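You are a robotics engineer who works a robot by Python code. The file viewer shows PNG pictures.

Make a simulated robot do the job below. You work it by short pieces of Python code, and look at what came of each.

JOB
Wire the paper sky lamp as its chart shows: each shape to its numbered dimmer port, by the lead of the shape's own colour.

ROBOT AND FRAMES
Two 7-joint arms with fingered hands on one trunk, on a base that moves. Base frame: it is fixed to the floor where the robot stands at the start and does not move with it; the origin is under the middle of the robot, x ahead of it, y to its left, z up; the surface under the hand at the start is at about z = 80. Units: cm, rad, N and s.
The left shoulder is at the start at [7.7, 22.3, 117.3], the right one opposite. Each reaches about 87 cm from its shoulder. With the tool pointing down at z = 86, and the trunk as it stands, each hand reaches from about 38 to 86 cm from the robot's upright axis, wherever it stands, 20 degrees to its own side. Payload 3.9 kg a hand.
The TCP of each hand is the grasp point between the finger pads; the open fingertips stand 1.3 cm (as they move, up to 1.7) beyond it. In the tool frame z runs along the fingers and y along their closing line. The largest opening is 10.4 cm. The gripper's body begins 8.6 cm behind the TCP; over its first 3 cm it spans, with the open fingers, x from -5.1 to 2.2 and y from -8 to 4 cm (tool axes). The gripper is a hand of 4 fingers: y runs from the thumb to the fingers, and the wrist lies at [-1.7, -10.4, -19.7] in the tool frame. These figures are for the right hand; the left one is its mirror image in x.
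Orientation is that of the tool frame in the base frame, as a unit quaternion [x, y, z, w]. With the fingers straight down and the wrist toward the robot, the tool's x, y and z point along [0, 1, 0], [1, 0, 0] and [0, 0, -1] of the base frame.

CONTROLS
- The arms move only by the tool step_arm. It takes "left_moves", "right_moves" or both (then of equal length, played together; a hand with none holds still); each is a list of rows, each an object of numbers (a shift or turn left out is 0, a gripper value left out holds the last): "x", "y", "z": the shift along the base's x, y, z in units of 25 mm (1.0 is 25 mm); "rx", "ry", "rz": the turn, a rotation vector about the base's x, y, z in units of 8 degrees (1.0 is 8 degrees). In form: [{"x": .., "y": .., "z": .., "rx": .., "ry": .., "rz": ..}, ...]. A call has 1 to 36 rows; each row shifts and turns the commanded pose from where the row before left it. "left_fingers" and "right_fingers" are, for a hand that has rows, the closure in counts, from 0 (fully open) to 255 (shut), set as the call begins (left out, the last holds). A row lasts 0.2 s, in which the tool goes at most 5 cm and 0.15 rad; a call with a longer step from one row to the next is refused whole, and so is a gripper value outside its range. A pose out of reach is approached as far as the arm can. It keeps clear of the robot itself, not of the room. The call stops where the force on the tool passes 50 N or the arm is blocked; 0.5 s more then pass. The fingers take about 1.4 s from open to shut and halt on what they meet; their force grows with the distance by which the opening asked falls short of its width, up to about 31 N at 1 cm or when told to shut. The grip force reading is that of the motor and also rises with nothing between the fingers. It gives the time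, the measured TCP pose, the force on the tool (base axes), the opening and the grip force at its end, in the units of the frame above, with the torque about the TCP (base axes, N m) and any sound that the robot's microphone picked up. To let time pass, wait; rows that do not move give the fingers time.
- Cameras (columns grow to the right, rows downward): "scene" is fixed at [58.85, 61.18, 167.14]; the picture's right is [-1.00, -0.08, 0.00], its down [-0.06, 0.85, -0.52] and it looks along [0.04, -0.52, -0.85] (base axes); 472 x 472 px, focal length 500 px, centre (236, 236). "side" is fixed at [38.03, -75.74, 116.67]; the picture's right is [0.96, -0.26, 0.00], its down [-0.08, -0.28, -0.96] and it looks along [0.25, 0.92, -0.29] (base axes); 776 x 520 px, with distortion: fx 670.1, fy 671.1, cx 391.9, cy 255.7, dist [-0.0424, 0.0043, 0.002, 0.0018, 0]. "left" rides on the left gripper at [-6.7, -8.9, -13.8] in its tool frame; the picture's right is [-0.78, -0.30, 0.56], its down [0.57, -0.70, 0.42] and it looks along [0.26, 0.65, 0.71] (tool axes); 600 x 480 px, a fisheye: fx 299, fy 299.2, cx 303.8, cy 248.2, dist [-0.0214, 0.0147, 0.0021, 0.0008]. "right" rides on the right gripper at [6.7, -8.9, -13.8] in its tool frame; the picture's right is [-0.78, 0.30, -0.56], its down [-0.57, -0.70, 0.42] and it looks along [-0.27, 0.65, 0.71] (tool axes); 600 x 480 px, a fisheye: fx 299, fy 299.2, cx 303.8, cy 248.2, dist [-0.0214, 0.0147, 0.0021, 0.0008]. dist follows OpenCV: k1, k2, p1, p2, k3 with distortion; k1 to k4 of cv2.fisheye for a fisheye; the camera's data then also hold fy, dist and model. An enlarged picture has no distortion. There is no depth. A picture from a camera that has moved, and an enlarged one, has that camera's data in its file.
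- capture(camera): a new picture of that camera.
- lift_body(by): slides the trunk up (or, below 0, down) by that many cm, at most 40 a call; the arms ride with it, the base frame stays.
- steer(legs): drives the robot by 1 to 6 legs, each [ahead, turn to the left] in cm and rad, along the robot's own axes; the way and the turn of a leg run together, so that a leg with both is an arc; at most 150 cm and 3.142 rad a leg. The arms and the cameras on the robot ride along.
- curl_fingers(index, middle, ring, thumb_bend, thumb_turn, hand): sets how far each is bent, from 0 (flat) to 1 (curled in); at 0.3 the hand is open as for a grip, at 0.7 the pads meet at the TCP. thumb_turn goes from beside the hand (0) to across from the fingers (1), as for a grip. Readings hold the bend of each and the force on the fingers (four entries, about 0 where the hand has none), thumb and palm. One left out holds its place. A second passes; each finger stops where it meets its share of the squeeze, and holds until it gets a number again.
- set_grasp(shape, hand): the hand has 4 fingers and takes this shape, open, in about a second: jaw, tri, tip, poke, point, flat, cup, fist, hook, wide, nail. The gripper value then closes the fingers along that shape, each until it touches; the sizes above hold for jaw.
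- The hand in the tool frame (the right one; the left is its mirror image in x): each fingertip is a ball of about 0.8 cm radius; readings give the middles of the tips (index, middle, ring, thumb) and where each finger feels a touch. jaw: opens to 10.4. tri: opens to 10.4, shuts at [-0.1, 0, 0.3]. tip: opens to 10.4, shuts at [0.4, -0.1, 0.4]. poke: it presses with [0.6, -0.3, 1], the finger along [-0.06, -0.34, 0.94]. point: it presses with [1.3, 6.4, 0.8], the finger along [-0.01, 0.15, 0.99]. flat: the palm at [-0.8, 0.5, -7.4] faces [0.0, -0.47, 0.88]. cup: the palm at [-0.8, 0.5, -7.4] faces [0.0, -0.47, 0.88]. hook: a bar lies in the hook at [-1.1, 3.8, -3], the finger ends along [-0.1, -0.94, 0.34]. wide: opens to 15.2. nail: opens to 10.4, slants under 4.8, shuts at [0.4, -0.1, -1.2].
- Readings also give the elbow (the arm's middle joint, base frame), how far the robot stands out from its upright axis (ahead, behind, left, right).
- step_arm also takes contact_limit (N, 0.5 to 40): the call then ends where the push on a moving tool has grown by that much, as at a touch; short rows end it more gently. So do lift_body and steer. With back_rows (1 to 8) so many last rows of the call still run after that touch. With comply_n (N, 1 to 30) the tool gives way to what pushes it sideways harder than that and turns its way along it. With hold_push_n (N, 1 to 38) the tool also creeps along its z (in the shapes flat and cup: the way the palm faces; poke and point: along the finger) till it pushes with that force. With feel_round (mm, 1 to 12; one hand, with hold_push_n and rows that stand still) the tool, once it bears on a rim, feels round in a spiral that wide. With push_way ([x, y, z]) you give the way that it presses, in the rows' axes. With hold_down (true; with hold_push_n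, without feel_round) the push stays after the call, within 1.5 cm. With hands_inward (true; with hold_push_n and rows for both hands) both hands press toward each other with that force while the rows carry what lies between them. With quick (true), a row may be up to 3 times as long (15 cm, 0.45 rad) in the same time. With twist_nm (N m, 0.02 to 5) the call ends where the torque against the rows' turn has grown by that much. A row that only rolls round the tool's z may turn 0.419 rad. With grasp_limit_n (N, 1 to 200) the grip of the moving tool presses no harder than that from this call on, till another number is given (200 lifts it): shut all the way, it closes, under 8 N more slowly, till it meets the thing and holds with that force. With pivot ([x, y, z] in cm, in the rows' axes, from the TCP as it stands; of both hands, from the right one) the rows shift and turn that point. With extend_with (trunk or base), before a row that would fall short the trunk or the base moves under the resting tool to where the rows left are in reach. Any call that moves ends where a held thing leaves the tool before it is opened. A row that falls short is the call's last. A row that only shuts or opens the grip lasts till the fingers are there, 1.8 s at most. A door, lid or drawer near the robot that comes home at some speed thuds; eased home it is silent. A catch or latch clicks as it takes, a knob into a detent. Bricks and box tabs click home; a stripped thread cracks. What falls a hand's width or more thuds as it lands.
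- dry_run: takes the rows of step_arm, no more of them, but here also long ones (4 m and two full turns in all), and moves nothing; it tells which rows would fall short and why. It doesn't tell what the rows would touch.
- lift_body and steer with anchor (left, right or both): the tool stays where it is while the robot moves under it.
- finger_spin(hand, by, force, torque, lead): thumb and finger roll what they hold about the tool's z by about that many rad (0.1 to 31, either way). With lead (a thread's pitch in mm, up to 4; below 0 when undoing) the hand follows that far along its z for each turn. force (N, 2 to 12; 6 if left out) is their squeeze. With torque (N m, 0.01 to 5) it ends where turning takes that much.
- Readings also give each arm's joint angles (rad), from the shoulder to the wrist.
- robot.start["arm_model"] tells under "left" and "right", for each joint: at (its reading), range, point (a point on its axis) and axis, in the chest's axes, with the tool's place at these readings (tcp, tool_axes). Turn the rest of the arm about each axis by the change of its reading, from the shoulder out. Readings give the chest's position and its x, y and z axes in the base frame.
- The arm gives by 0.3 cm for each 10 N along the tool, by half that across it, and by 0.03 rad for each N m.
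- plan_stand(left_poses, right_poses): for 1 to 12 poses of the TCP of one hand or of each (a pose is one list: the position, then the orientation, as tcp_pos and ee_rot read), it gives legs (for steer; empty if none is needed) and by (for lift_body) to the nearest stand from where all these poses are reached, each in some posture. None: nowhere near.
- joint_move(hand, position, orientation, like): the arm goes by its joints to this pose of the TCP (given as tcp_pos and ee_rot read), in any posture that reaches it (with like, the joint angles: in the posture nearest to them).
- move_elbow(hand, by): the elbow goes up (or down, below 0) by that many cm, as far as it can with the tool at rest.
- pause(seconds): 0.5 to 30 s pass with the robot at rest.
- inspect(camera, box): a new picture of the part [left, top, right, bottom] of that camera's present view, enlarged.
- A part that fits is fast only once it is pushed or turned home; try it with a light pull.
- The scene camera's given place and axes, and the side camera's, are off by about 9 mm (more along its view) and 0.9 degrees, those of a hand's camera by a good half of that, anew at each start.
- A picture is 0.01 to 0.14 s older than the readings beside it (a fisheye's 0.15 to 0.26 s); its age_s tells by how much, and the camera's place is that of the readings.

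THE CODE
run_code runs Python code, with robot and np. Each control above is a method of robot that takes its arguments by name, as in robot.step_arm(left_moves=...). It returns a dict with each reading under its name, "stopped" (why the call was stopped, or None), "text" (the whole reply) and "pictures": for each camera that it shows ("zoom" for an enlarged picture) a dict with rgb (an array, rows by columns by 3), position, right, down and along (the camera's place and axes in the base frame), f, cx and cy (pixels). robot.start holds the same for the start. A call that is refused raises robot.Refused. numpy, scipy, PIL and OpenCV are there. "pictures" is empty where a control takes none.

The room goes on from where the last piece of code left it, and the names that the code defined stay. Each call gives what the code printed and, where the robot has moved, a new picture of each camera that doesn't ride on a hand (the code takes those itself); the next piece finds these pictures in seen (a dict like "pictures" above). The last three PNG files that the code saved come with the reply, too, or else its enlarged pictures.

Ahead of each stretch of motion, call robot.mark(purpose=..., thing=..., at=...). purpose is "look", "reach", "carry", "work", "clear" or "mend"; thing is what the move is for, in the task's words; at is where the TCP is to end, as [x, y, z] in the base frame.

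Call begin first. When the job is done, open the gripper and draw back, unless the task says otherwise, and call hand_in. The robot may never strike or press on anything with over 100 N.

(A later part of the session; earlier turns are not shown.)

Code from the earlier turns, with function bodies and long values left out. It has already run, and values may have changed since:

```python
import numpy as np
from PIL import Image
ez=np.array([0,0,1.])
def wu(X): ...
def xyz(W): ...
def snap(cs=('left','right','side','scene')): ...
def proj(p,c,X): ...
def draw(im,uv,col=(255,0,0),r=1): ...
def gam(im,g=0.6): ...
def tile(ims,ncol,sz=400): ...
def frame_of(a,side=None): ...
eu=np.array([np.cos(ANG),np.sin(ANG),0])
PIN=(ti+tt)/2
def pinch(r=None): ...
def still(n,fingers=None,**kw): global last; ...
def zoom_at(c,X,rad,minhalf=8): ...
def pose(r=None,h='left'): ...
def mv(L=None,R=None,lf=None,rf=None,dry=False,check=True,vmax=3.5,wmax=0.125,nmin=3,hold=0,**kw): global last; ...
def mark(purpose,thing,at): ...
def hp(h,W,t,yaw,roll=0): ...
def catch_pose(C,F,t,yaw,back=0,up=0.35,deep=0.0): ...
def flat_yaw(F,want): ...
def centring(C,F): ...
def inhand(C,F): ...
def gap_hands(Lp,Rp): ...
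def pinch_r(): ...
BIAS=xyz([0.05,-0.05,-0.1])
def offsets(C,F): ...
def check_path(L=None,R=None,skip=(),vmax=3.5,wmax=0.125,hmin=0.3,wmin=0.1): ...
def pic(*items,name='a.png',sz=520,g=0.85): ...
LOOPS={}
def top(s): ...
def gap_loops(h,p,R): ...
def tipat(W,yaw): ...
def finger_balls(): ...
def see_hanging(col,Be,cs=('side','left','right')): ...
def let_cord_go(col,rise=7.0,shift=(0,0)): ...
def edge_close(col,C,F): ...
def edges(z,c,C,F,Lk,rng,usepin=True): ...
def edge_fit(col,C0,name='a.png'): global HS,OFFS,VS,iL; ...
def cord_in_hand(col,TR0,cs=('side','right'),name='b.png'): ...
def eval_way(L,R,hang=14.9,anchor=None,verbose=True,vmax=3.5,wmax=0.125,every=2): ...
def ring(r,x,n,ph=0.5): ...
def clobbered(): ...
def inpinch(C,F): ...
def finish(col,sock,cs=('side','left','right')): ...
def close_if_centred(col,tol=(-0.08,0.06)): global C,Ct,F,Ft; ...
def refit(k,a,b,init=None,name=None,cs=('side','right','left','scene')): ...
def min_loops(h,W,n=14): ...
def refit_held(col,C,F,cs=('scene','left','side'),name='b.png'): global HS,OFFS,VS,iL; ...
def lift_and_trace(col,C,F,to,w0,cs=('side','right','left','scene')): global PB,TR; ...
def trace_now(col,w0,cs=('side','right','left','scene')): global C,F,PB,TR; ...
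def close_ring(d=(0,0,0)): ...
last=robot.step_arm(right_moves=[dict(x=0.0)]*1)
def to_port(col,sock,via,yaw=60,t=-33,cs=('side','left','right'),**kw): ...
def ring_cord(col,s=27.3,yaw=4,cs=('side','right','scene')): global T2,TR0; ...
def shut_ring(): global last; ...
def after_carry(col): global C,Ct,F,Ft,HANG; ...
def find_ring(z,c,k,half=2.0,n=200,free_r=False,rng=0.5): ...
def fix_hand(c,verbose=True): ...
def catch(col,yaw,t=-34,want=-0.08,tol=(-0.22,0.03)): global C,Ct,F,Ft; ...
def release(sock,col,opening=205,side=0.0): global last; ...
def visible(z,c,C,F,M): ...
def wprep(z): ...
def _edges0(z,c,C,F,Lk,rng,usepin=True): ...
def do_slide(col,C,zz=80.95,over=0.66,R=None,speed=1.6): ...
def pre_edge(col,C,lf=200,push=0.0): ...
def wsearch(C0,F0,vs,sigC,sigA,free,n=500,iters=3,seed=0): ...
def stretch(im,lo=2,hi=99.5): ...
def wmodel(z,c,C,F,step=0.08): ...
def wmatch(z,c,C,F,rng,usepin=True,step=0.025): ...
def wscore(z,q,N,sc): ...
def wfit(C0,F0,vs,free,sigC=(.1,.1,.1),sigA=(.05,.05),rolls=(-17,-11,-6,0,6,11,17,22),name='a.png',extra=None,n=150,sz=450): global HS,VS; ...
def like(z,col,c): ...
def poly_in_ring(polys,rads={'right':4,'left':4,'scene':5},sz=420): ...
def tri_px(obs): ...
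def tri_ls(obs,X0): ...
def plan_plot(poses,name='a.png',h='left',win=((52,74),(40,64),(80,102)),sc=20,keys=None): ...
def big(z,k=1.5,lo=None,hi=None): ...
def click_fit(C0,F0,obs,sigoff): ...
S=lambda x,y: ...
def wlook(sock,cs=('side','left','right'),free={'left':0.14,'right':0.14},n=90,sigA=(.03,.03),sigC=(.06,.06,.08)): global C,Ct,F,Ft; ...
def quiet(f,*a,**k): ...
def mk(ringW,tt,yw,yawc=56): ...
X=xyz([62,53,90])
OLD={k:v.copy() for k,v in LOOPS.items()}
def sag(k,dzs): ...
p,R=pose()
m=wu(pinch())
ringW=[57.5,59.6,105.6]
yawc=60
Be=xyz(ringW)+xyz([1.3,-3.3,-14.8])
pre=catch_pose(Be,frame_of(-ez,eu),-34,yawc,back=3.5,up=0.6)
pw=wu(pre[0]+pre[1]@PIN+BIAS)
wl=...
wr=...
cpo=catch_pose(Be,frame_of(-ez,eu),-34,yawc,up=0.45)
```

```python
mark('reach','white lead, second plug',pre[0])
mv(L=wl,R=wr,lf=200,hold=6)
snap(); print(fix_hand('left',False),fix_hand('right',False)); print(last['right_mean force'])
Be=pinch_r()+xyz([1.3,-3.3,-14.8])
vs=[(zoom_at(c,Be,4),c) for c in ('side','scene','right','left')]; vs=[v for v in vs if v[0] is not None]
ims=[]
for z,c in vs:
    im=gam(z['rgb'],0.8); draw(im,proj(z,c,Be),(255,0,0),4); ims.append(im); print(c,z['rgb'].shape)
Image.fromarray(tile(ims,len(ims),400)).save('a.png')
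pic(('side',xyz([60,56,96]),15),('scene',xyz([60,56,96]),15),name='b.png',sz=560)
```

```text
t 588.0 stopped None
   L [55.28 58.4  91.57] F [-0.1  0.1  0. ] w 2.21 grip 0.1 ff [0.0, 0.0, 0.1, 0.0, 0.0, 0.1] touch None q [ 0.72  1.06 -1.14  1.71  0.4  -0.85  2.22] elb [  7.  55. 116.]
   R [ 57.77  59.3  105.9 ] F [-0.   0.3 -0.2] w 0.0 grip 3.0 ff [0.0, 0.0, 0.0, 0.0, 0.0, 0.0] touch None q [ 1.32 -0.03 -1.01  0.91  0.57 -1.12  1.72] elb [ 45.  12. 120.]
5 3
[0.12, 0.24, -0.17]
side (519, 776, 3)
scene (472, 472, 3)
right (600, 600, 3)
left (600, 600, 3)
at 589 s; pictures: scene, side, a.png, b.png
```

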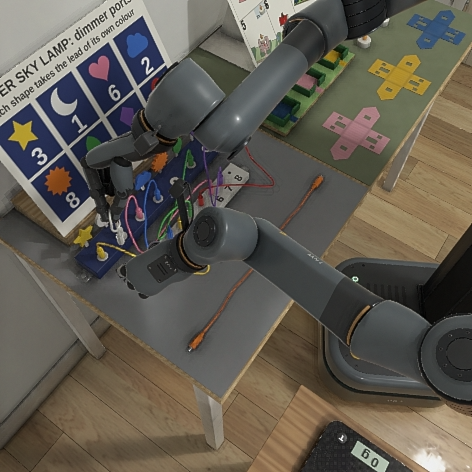

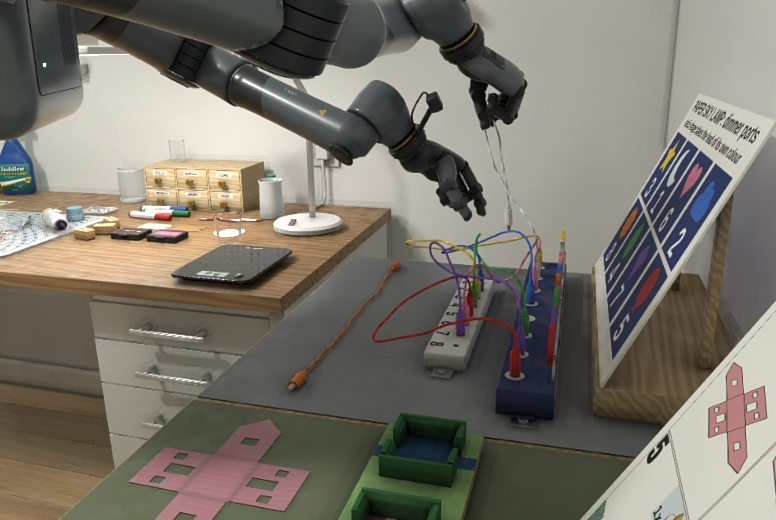

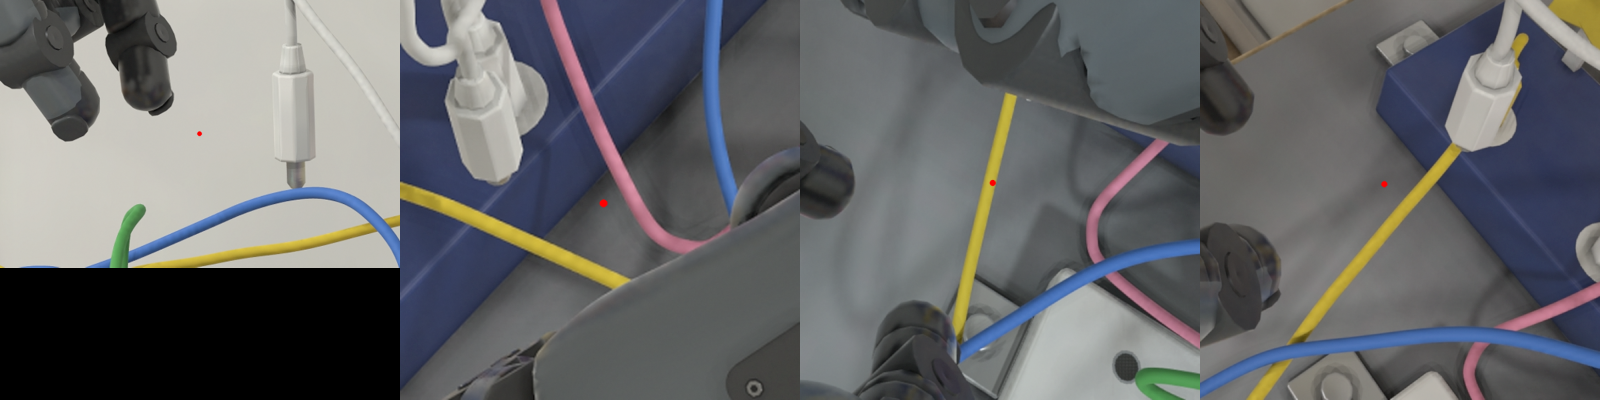

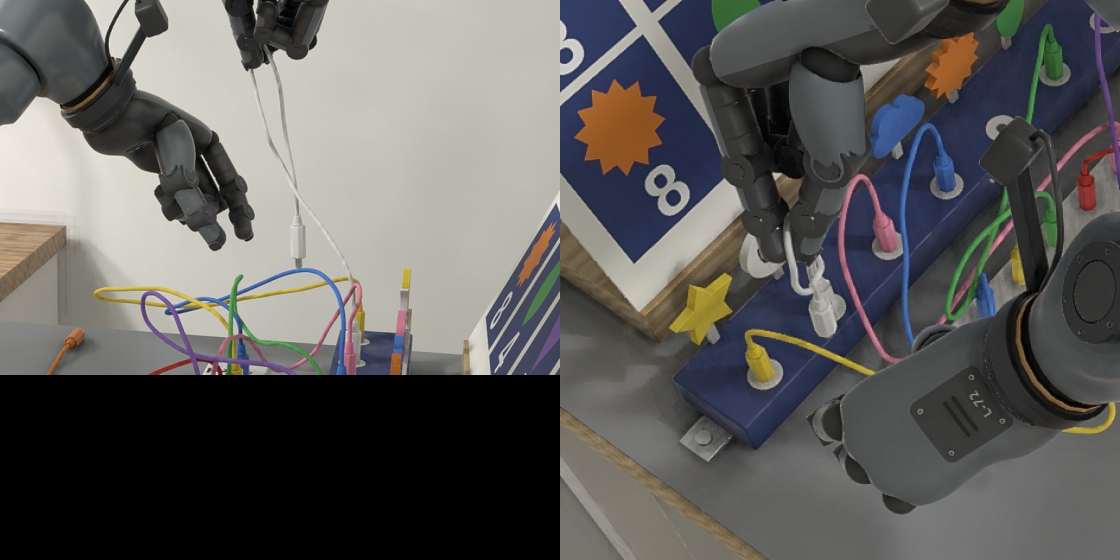

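```python
B0=tri_ls([(vs[0][0],'side',np.array([294,116])*776/400),(vs[1][0],'scene',np.array([85,135])*472/400),(vs[3][0],'left',np.array([283,103])*1.5)],Be)
print(wu(B0),wu(B0-pinch_r()))
vb=[(zoom_at(c,B0,2.3),c) for c in ('side','scene','left')]
C,F=wfit(B0,frame_of(-ez,eu),vb,{'left':0.25,'scene':0.12},sigC=(.06,.12,.06),sigA=(.06,.08),name='b.png')
print('flat yaws',[round(flat_yaw(F,w_),1) for w_ in (20,45,65,90)])
for y in (30,40,50,60,70,80,90):
    cpo=catch_pose(C,F,-34,y,up=0.45); print(y,gap_hands(cpo,pose(None,'right')),gap_loops('left',*cpo)[:2])
```

```text
tri res [ 0.01  0.05 -0.02 -0.14 -0.13 -0.01]
[61.614 56.73  91.538] [  4.041  -3.048 -14.223]
   rolls [(-17, 1.6), (-11, 1.52), (-6, 1.48), (0, 1.53), (6, 1.62), (11, 1.75), (17, 1.77), (22, 1.72)]
   search 2.46 [61.63 56.79 91.63] [ 0.08  0.01 -1.  ] [('side', 201, 0.72, [-0.03, 0.03]), ('scene', 127, 0.86, [0.08, -0.02]), ('left', 112, 0.88, [0.1, 0.1])]
plug [61.6   56.736 91.644] axis [ 0.074  0.001 -0.997] [('side', 197, 0.009, 0.0), ('scene', 119, 0.005, 0.02), ('left', 106, 0.008, 0.1)]
flat yaws [np.float64(28.7), np.float64(28.7), np.float64(73.7), np.float64(73.7)]
30 (0.3, 'cam', 'thumb1') [(3.2, 'yellow', 'index3', 34), (3.6, 'blue', 'thumb3', 19)]
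40 (0.9, 'cam', 'thumb1') [(3.2, 'yellow', 'index3', 34), (3.5, 'blue', 'thumb3', 20)]
50 (1.6, 'cam', 'thumb1') [(3.3, 'yellow', 'index3', 34), (3.5, 'blue', 'thumb3', 20)]
60 (1.4, 'cam', 'palmR') [(3.3, 'yellow', 'index3', 34), (3.4, 'blue', 'thumb3', 20)]
70 (1.0, 'cam', 'palmR') [(3.4, 'blue', 'thumb3', 20), (3.4, 'yellow', 'index3', 34)]
80 (0.8, 'cam', 'palmR') [(3.5, 'blue', 'thumb3', 21), (3.5, 'yellow', 'index3', 34)]
90 (0.7, 'cam', 'palmR') [(3.6, 'blue', 'thumb3', 21), (3.6, 'yellow', 'index3', 34)]
at 589 s; pictures: b.png
```

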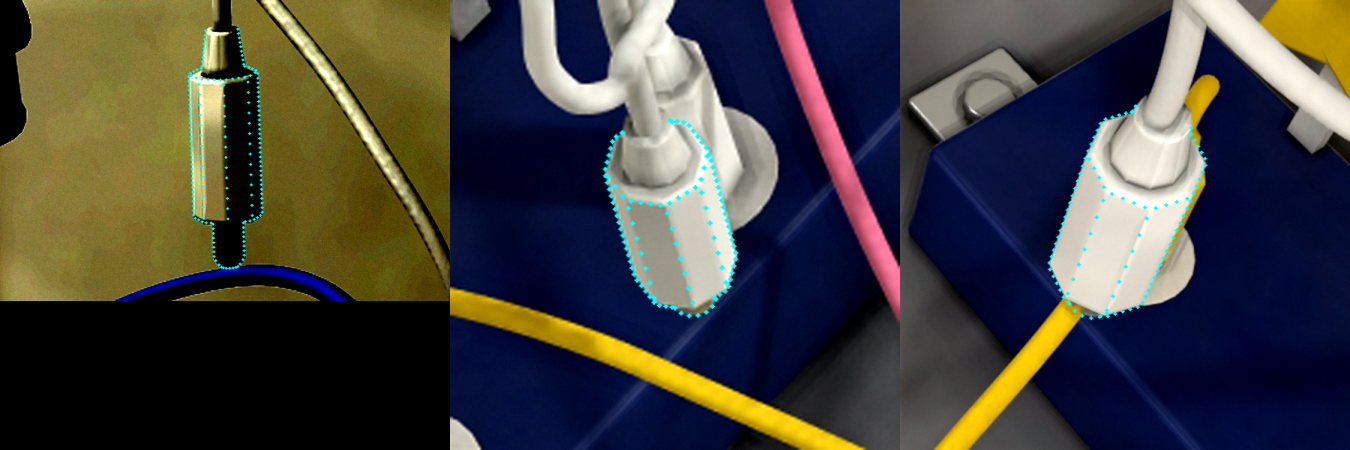

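```python
for t in (-28,-31,-34,-37,-40):
    cpo=catch_pose(C,F,t,73.7,up=0.45); print(t,gap_hands(cpo,pose(None,'right')))
C0_=C.copy(); snap(); fix_hand('left')
vb=[(zoom_at(c,C,2.3),c) for c in ('side','scene','left')]
C,F=wfit(C,F,vb,{'left':0.25,'scene':0.12},sigC=(.06,.1,.06),sigA=(.04,.04),rolls=(-6,-3,0,3,6),name='b.png',n=90); print(wu(C-C0_),flat_yaw(F,70)); centring(C,F)
```

```text
-28 (0.7, 'cam', 'palmR')
-31 (0.7, 'cam', 'palmR')
-34 (0.9, 'cam', 'palmR')
-37 (1.2, 'cam', 'palmR')
-40 (1.7, 'cam', 'palmR')
left fix ['L1', 'L2', 'L3', 'L4', 'L5'] [ 0.104 -0.067  0.189] [-0.17 -0.04 -0.02] cost 2.0
   rolls [(-6, 2.26), (-3, 2.34), (0, 2.45), (3, 2.41), (6, 2.35)]
   search 2.46 [61.56 56.73 91.62] [ 0.07  0.   -1.  ] [('side', 202, 0.74, [0.03, 0.0]), ('scene', 127, 0.86, [-0.02, -0.02]), ('left', 112, 0.85, [0.1, 0.05])]
plug [61.593 56.72  91.648] axis [ 0.074  0.001 -0.997] [('side', 193, 0.009, 0.0), ('scene', 118, 0.005, 0.01), ('left', 107, 0.007, 0.08)]
[-0.007 -0.016  0.004] 73.58108916006621
   plug from pinch: outward 5.60, toward index 1.63, down 0.29; skew 1.7 tilt 59.5 | bias [ 0.16 -0.08  0.04]
at 589 s; pictures: b.png
```

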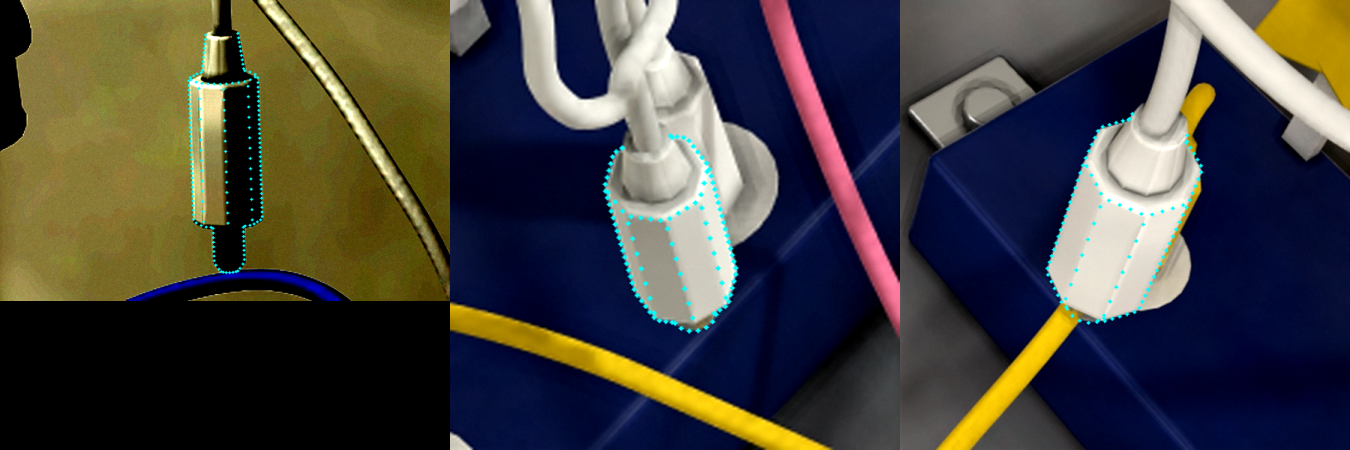

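```python
b=centring(C,F); want=-0.06
fin=catch_pose(C,F,-35,73.6,up=0.45,deep=-want); fin=(fin[0]-0.6*(b-BIAS),fin[1])
via=catch_pose(C,F,-35,72,up=0.5,back=2.6); via=(via[0]-0.6*(b-BIAS),via[1])
assert check_path(L=[via,fin])
mark('reach','white lead, second plug',fin[0])
mv(L=[via,fin],vmax=2.0,hold=3)
def wfree(cs=('side','left','right'),free={'left':0.2,'right':0.2,'scene':0.1},n=120,sigC=(.08,.1,.06),sigA=(.04,.04)):
    global C,F
    snap(); nl,nr=fix_hand('left',False),fix_hand('right',False); C0=C.copy()
    vs=[(zoom_at(c,C,2.3),c) for c in cs]; vs=[v for v in vs if v[0] is not None]
    C,F=wfit(C,F,vs,free,sigC=sigC,sigA=sigA,rolls=(-6,-3,0,3,6),name='b.png',n=n)
    print('   fixes',nl,nr,'moved',wu(C-C0).round(2),'pinch',np.round(inpinch(C,F),2)); centring(C,F)
wfree(cs=('side','left'))
```

```text
plug from pinch: outward 5.60, toward index 1.63, down 0.29; skew 1.7 tilt 59.5 | bias [ 0.16 -0.08  0.04]
   gaps: hands (1.0, 'cam', 'palmR', 9) {'left': (6.45, 'L1', 'index3', 9)} of 10
t 590.4 stopped None
   L [60.82 56.85 92.25] F [ 0. -0.  0.] w 2.21 grip 0.0 ff [0.1, 0.0, 0.0, 0.0, 0.0, 0.0] touch None q [ 0.78  0.83 -1.12  1.55  0.28 -1.03  2.45] elb [ 13.  53. 114.]
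   rolls [(-6, 0.85), (-3, 0.86), (0, 0.91), (3, 0.89), (6, 0.89)]
   search 1.57 [61.37 56.55 91.6 ] [ 0.09  0.06 -0.99] [('side', 109, 0.83, [-0.03, 0.0]), ('left', 70, 0.74, [-0.15, -0.05])]
plug [61.357 56.591 91.607] axis [ 0.054  0.015 -0.998] [('side', 103, 0.008, 0.02), ('left', 53, 0.018, 0.17)]
   fixes 4 2 moved [-0.24 -0.13 -0.04] pinch [-0.44 -0.19  0.65]
   plug from pinch: outward -0.32, toward index -0.17, down 0.53; skew 0.9 tilt 53.9 | bias [ 0.35 -0.07 -0.03]
at 590 s; pictures: scene, side, b.png
```

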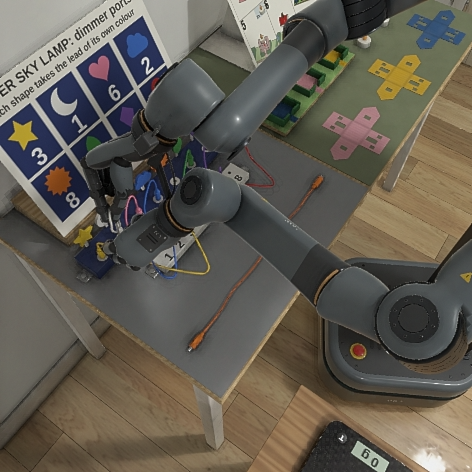

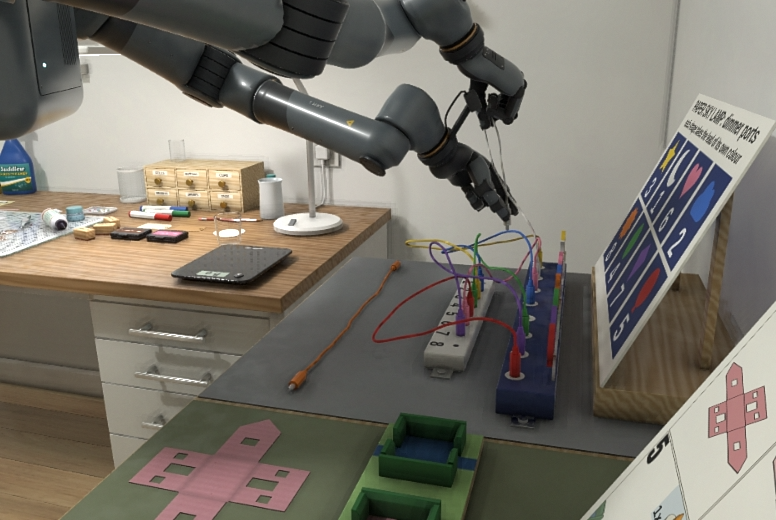

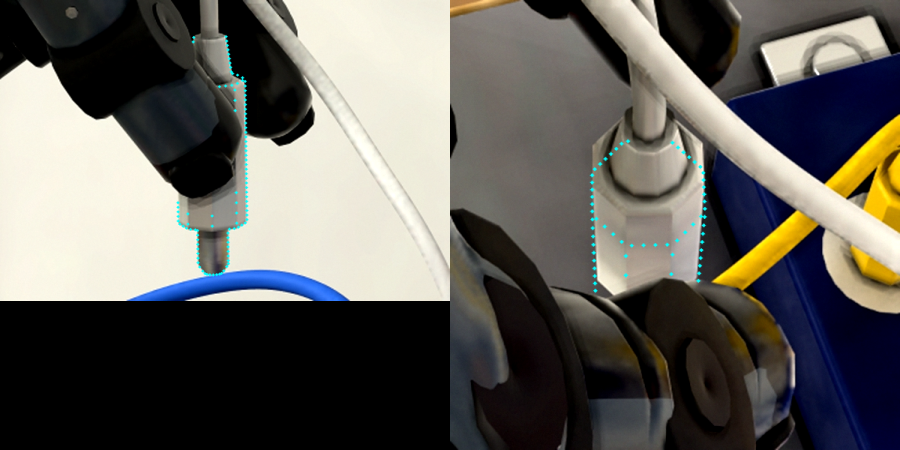

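```python
C=C+xyz([0,0.3,0]); wfree(cs=('side','left'),free={'left':0.14},n=180,sigC=(.08,.15,.05))
```

```text
rolls [(-6, 1.61), (-3, 1.64), (0, 1.71), (3, 1.67), (6, 1.59)]
   search 1.76 [61.32 56.83 91.58] [ 0.06 -0.01 -1.  ] [('side', 107, 0.93, [0.03, 0.03]), ('left', 80, 0.82, [0.01, 0.01])]
plug [61.338 56.833 91.562] axis [ 0.054 -0.003 -0.999] [('side', 104, 0.01, 0.01), ('left', 74, 0.004, 0.02)]
   fixes 4 2 moved [-0.02 -0.06 -0.05] pinch [-0.43  0.04  0.59]
   plug from pinch: outward -0.41, toward index 0.05, down 0.58; skew -0.1 tilt 54.2 | bias [ 0.35 -0.07 -0.03]
at 590 s; pictures: b.png
```

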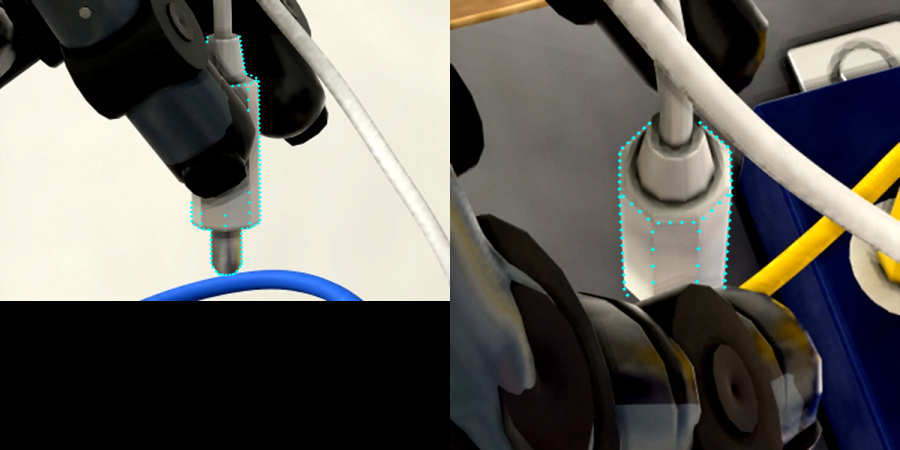

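```python
def wcorr(want=-0.06,extra=0.05):
    do,dy,da,ow,y,a=offsets(C,F); do,dy,da=inpinch(C,F); p,R=pose(); d=do-want
    mv(L=[(p+(d+extra*np.sign(d))*ow+dy*y+(da-0.45)*a,R)],nmin=1,hold=1,check=False)
wcorr(extra=0.08); wfree(cs=('side','left'),free={'left':0.14},n=150,sigC=(.08,.12,.05))
```

```text
t 591.3 stopped None
   L [60.53 57.08 92.23] F [ 0.2 -0.2  0.2] w 2.21 grip 0.3 ff [0.0, 0.0, 0.1, 0.0, 0.1, 0.1] touch None q [ 0.77  0.85 -1.12  1.56  0.28 -1.03  2.45] elb [ 12.  53. 114.]
   rolls [(-6, 1.61), (-3, 1.68), (0, 1.68), (3, 1.63), (6, 1.55)]
   search 1.72 [61.25 56.91 91.55] [ 0.06  0.01 -1.  ] [('side', 123, 0.89, [0.03, 0.03]), ('left', 77, 0.83, [0.01, 0.06])]
plug [61.274 56.888 91.529] axis [ 0.053 -0.003 -0.999] [('side', 116, 0.01, 0.01), ('left', 72, 0.004, 0.05)]
   fixes 4 2 moved [-0.06  0.05 -0.03] pinch [-0.16  0.05  0.51]
   plug from pinch: outward -0.13, toward index 0.08, down 0.49; skew -0.1 tilt 54.1 | bias [ 0.29 -0.19 -0.15]
at 591 s; pictures: scene, side, b.png
```

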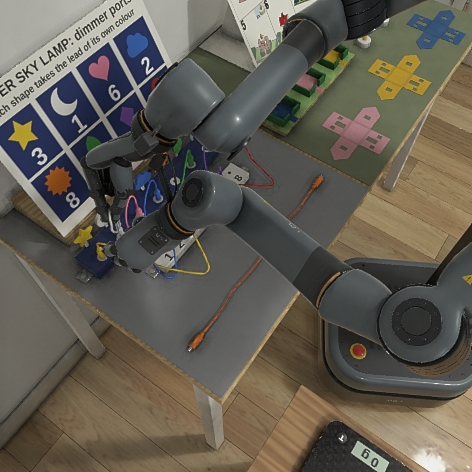

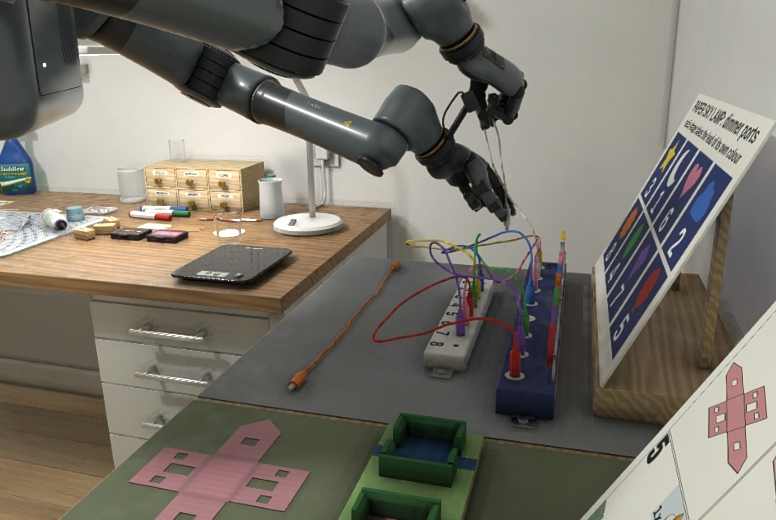

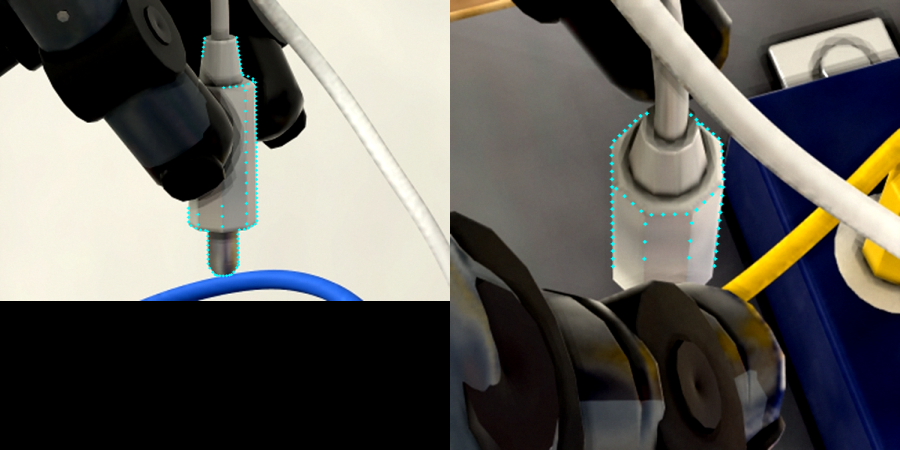

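```python
still(2,fingers=255,grasp_limit_n=14)
wfree(cs=('side','left'),free={'left':0.14},n=240,sigC=(.1,.15,.08),sigA=(.06,.08)); Ct,Ft=inhand(C,F); print(last['left_fingertips'])
```

```text
t 593.0 stopped None
   L [60.54 57.06 92.21] F [ 0.2 -0.  -0.1] w 0.37 grip 14.4 ff [12.5, 0.0, 0.0, 0.1, 12.5, 0.0] touch [[-0.52, 0.23, 0.41], None, None, [0.03, -0.76, 0.32]] q [ 0.77  0.84 -1.12  1.56  0.28 -1.03  2.45] elb [ 12.  53. 114.]
   touch [[-0.52, 0.23, 0.41], None, None, [0.03, -0.76, 0.32]]
   rolls [(-6, 0.8), (-3, 0.83), (0, 0.83), (3, 0.85), (6, 0.82)]
   search 1.13 [61.09 56.69 91.55] [ 0.14  0.14 -0.98] [('side', 107, 0.81, [0.03, 0.03]), ('left', 30, 0.63, [-0.14, 0.06])]
plug [61.111 56.643 91.523] axis [ 0.141  0.095 -0.985] [('side', 101, 0.005, 0.02), ('left', 21, 0.02, 0.1)]
   fixes 4 2 moved [-0.16 -0.24 -0.01] pinch [-0.24 -0.27  0.48]
   plug from pinch: outward -0.17, toward index -0.20, down 0.46; skew 6.7 tilt 56.8 | bias [ 0.22 -0.15 -0.12]
[[-0.69, 0.57, 0.42], [1.06, -0.32, -5.33], [3.0, -0.7, -6.17], [0.19, -1.07, 0.16]]
at 593 s; pictures: scene, side, b.png
```

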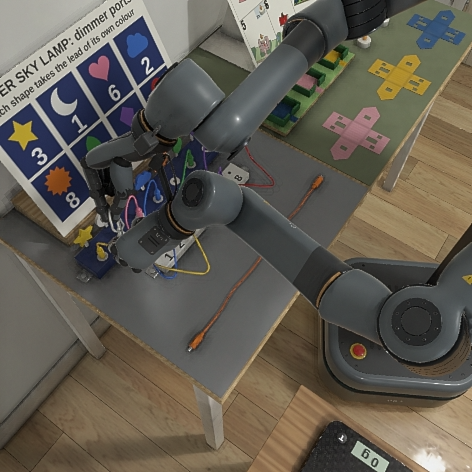

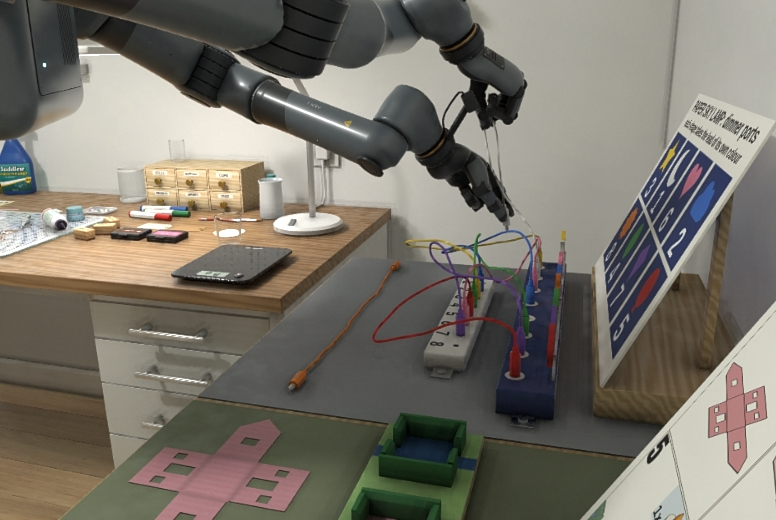

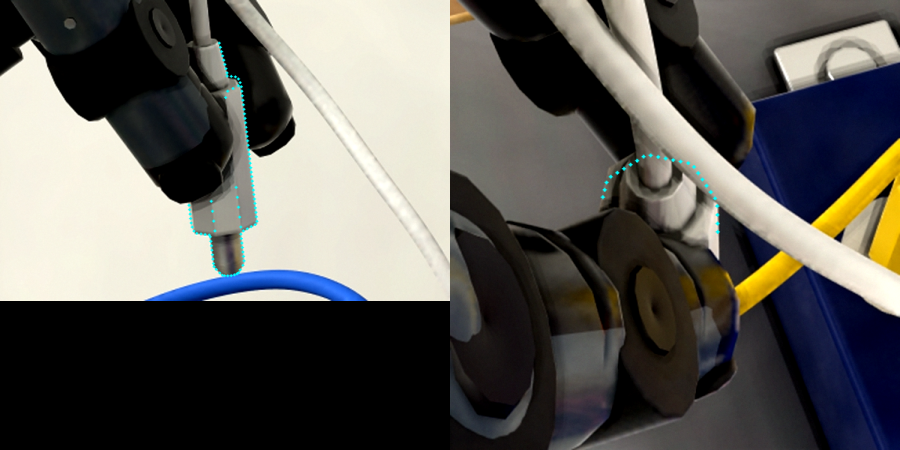

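```python
zl=zoom_at('left',C+[0,0,0.8],1.3); zsd=zoom_at('side',C,2.6)
Image.fromarray(big(zl,1.5,20,220)).save('a.png'); Image.fromarray(big(zsd,1.5,20,200)).save('b.png')
pic(('right',C+[0,0,1],5),('scene',C+[0,0,1],5),name='c.png',sz=500)
```

```text
at 593 s; pictures: a.png, b.png, c.png
```

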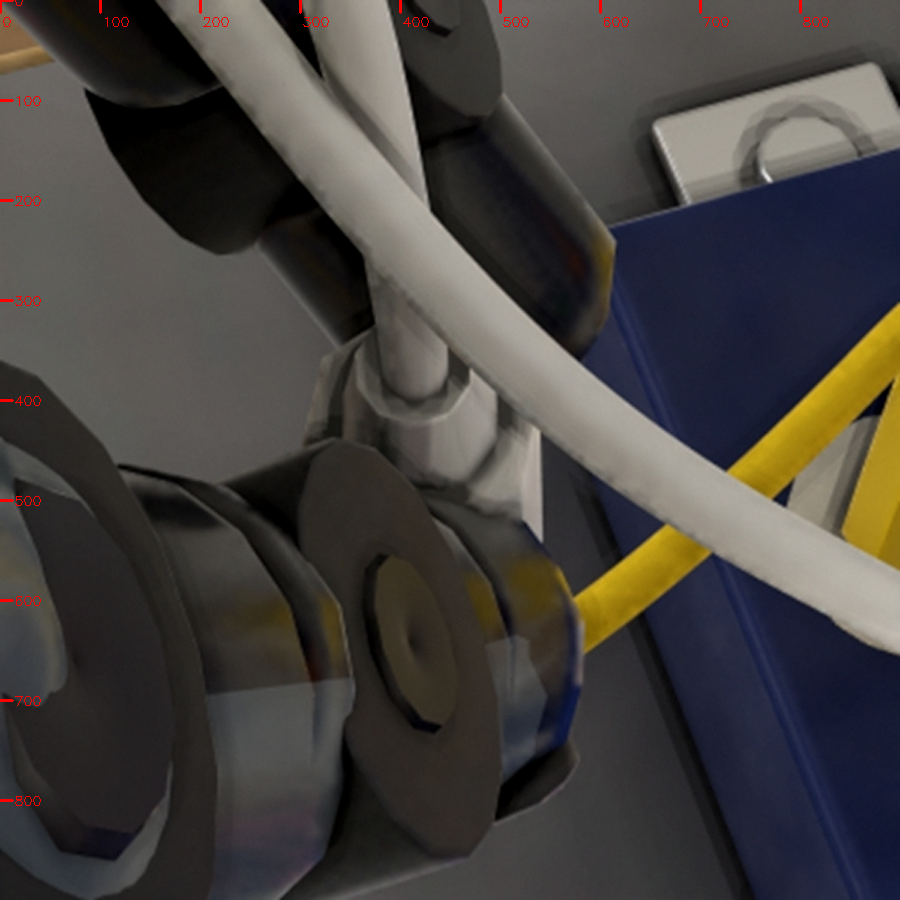

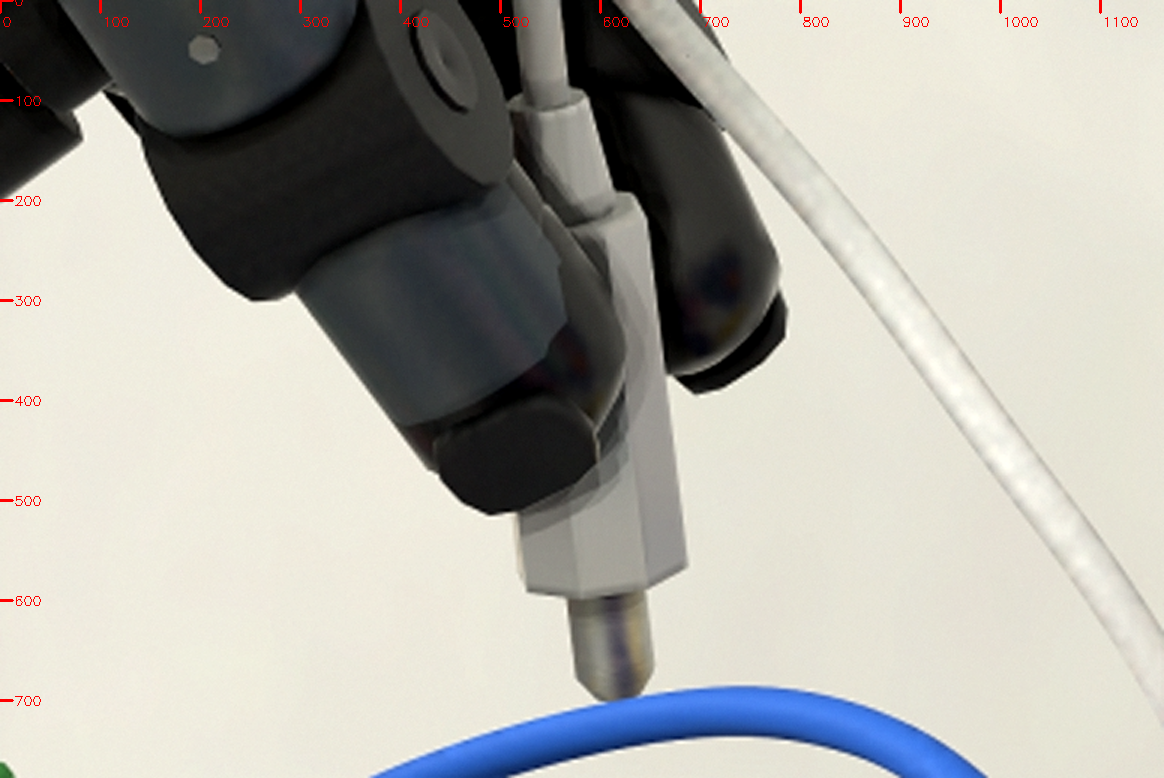

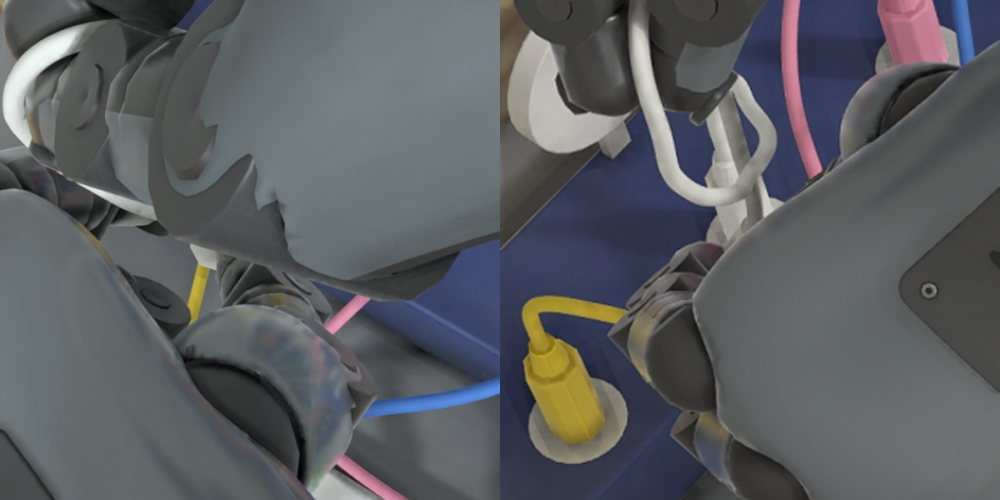

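```python
k=1/1.5
obs=[(zl,'left','tv',np.array(p_)*k) for p_ in ((325,355),(303,443),(541,430))]+[(zl,'left','bt',np.array((412,378))*k),(zl,'left','bb',np.array((424,425))*k)]
obs+=[(zsd,'side','tv',np.array(p_)*k) for p_ in ((632,193),(647,217),(605,237))]+[(zsd,'side','bv',np.array(p_)*k) for p_ in ((687,566),(647,589),(580,597),(528,590))]
C2,F2,O=click_fit(C,F,obs,{'left':0.06,'side':0.03})
vs=[(zoom_at(c,C2,2.3),c) for c in ('side','left')]
C,F=wfit(C2,F2,vs,{'left':0.1},rolls=(0,),name='b.png',n=0); print(np.round(inpinch(C,F),2)); centring(C,F); Ct,Ft=inhand(C,F); print(flat_yaw(F,74))
T=np.array(last['left_fingertips']); print('tips in plug frame',((T[[0,3]]-Ct)@Ft).round(2)); TT=np.array([last['left_touch'][0],last['left_touch'][3]]) if 'left_touch' in last else None
print([k_ for k_ in last if k_.startswith('left')])
```

```text
cost 9.1 [61.12 56.79 91.47] [ 0.139  0.151 -0.979] {'left': array([-0.03, -0.01, -0.01]), 'side': array([0.01, 0.  , 0.  ])}
[[0.1, 0.1], [-0.6, 0.2], [0.3, -5.4], [1.2, 0.8], [-0.4, 0.3], [2.2, -0.6], [-0.4, -1.0], [-0.7, 0.2], [0.6, -0.1], [-0.1, 0.4], [-0.2, 1.1], [-0.3, 0.1]]
   rolls [(0, 1.21)]
plug [61.108 56.702 91.484] axis [ 0.136  0.121 -0.983] [('side', 98, 0.004, 0.03), ('left', 21, 0.022, 0.09)]
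[-0.23 -0.22  0.53]
   plug from pinch: outward -0.18, toward index -0.15, down 0.51; skew 8.0 tilt 55.9 | bias [ 0.22 -0.15 -0.12]
57.88896236813273
tips in plug frame [[-0.6   1.01 -0.23]
 [-0.79 -0.86 -0.14]]
['left_tcp_pos', 'left_ee_rot', 'left_wrist_force', 'left_mean force', 'left_wrist_torque', 'left_gripper_width', 'left_grip_force', 'left_shape', 'left_bend', 'left_finger forces', 'left_fingertips', 'left_touch', 'left_joint angles', 'left_elbow', "left joints allow a turn about the tool's z of"]
at 593 s; pictures: b.png
```

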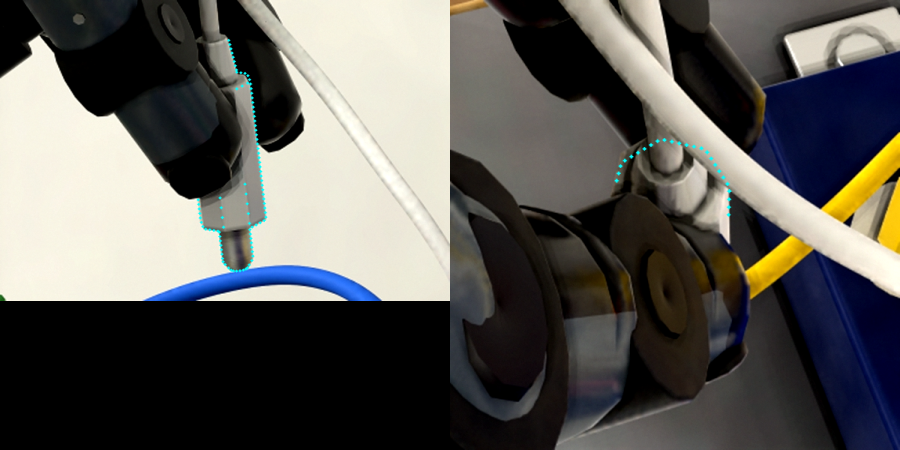

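```python
C,F=(C+C2)/2,frame_of((F[:,0]+F2[:,0])/2,F[:,1]); Ct,Ft=inhand(C,F)
pr,Rr=pose(None,'right')
for sh in ((2.5,0.5),(3.5,0),(4,-1)):
    W_=[(pr-[0,0,0.2],Rr,3),(pr+xyz([sh[0],sh[1],7]),Rr,3)]; check_path(R=W_); print(sh,quiet(mv,R=W_,dry=True)[0])
```

```text
gaps: hands (0.9, 'cam', 'palmR', 2) {'right': (18.46, 'shapes', 'ring1', 5)} of 16
(2.5, 0.5) True
   gaps: hands (0.9, 'cam', 'palmR', 2) {'right': (18.46, 'shapes', 'ring1', 5)} of 16
(3.5, 0) True
   gaps: hands (0.9, 'cam', 'palmR', 2) {'right': (18.46, 'shapes', 'ring1', 5)} of 16
(4, -1) True
at 593 s; pictures: scene, side
```

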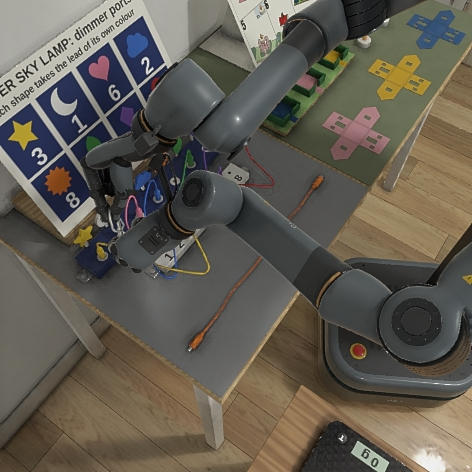

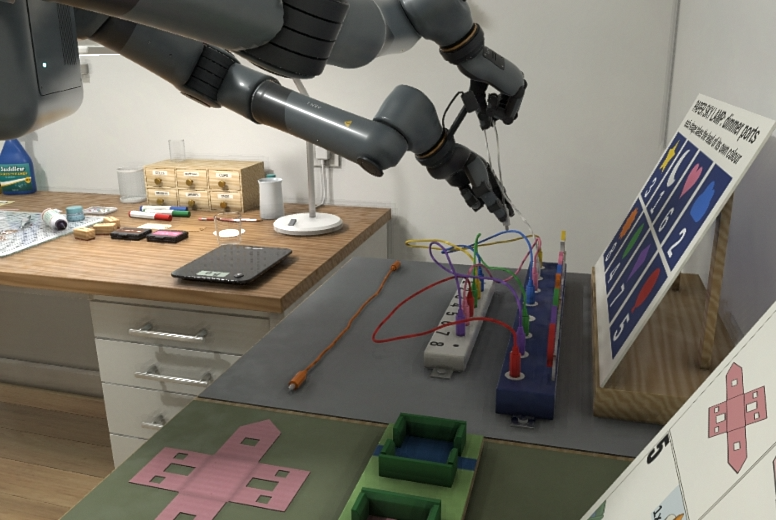

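```python
let_cord_go('white',shift=(3.0,0))
pic(('left',xyz([60,57,97]),14),('right',xyz([60,57,97]),14),name='b.png',sz=560)
```

```text
t 595.9 stopped None
   R [ 60.82  59.27 112.86] F [-0.8  0.4  0.6] w 5.77 grip 0.0 ff [0.0, 0.1, 0.1, 0.0, 0.0, 0.0] touch None q [ 1.46 -0.02 -0.92  0.81  0.67 -1.16  1.6 ] elb [ 45.  13. 124.]
t 595.9 stopped None
   L [60.53 57.07 92.2 ] F [ 0.6 -0.1 -0.4] w 0.29 grip 14.2 ff [13.8, 0.0, 0.0, 0.0, 13.8, 0.1] touch [[-0.47, 0.16, 0.42], None, None, [-0.11, -0.74, 0.31]] q [ 0.77  0.84 -1.12  1.56  0.28 -1.03  2.45] elb [ 12.  53. 114.]
at 596 s; pictures: scene, side, a.png, b.png
```

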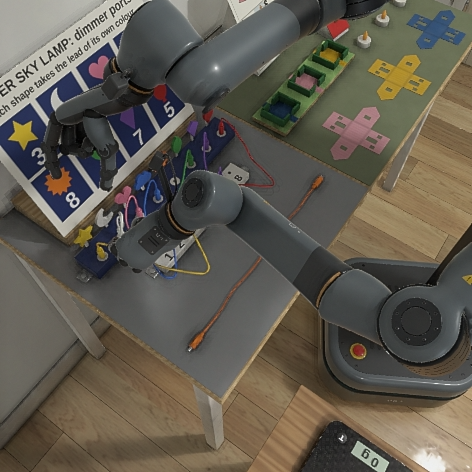

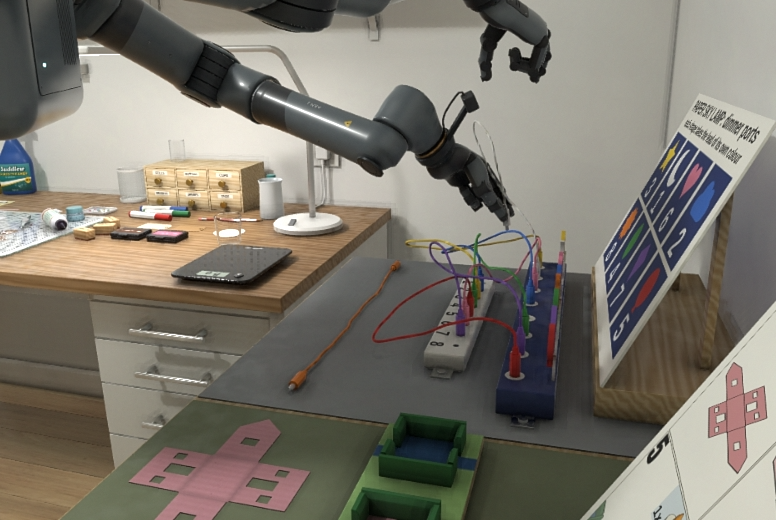

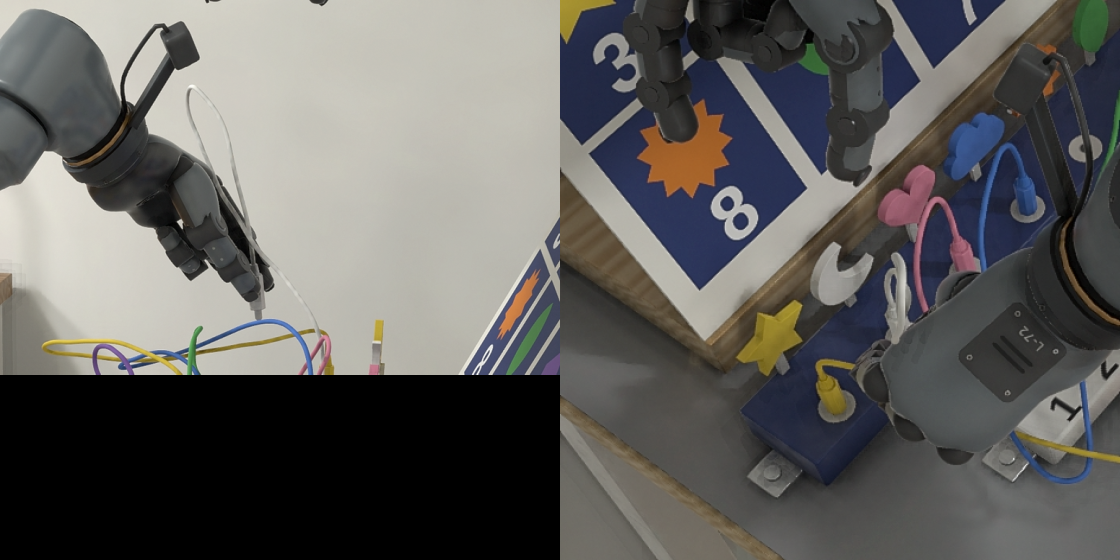

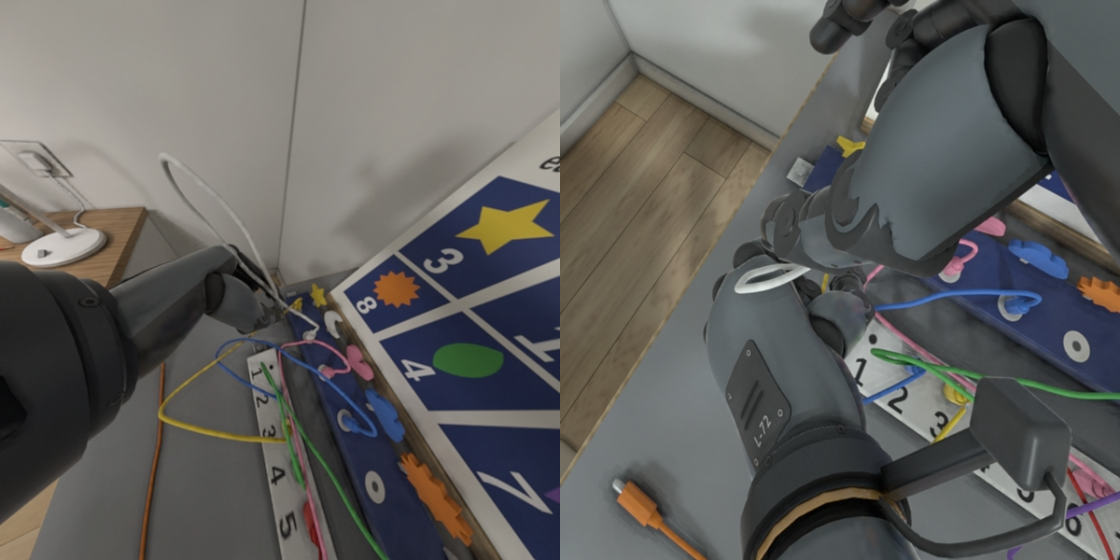

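```python
wfree(cs=('side','left','right'),free={'left':0.1,'right':0.14},n=240,sigC=(.08,.1,.06),sigA=(.05,.06)); print(last['left_fingertips'],flat_yaw(F,60))
zl=zoom_at('left',C+[0,0,0.8],1.3); zsd=zoom_at('side',C,2.6); zr=zoom_at('right',C+[0,0,0.8],1.6)
Image.fromarray(np.hstack([big(zl,1.25,20,220),big(zr,1.25,20,220)])).save('a.png'); Image.fromarray(big(zsd,1.25,20,200)).save('c.png')
```

```text
rolls [(-6, 1.19), (-3, 1.21), (0, 1.18), (3, 1.12), (6, 1.11)]
   search 1.44 [61.17 56.78 91.5 ] [ 0.12  0.07 -0.99] [('side', 104, 0.91, [0.0, 0.0]), ('left', 39, 0.69, [-0.01, 0.08]), ('right', 27, 0.17, [0.11, -0.04])]
plug [61.175 56.739 91.497] axis [ 0.121  0.085 -0.989] [('side', 92, 0.005, 0.01), ('left', 28, 0.021, 0.05), ('right', 2, 0.004, 0.05)]
   fixes 4 6 moved [ 0.06 -0.01  0.02] pinch [-0.15 -0.13  0.52]
   plug from pinch: outward -0.12, toward index -0.10, down 0.51; skew 5.8 tilt 56.0 | bias [ 0.22 -0.15 -0.12]
[[-0.69, 0.57, 0.42], [1.09, -0.23, -5.86], [3.07, -0.4, -6.42], [0.12, -1.23, 0.37]] 59.95267816165405
at 596 s; pictures: b.png, a.png, c.png
```

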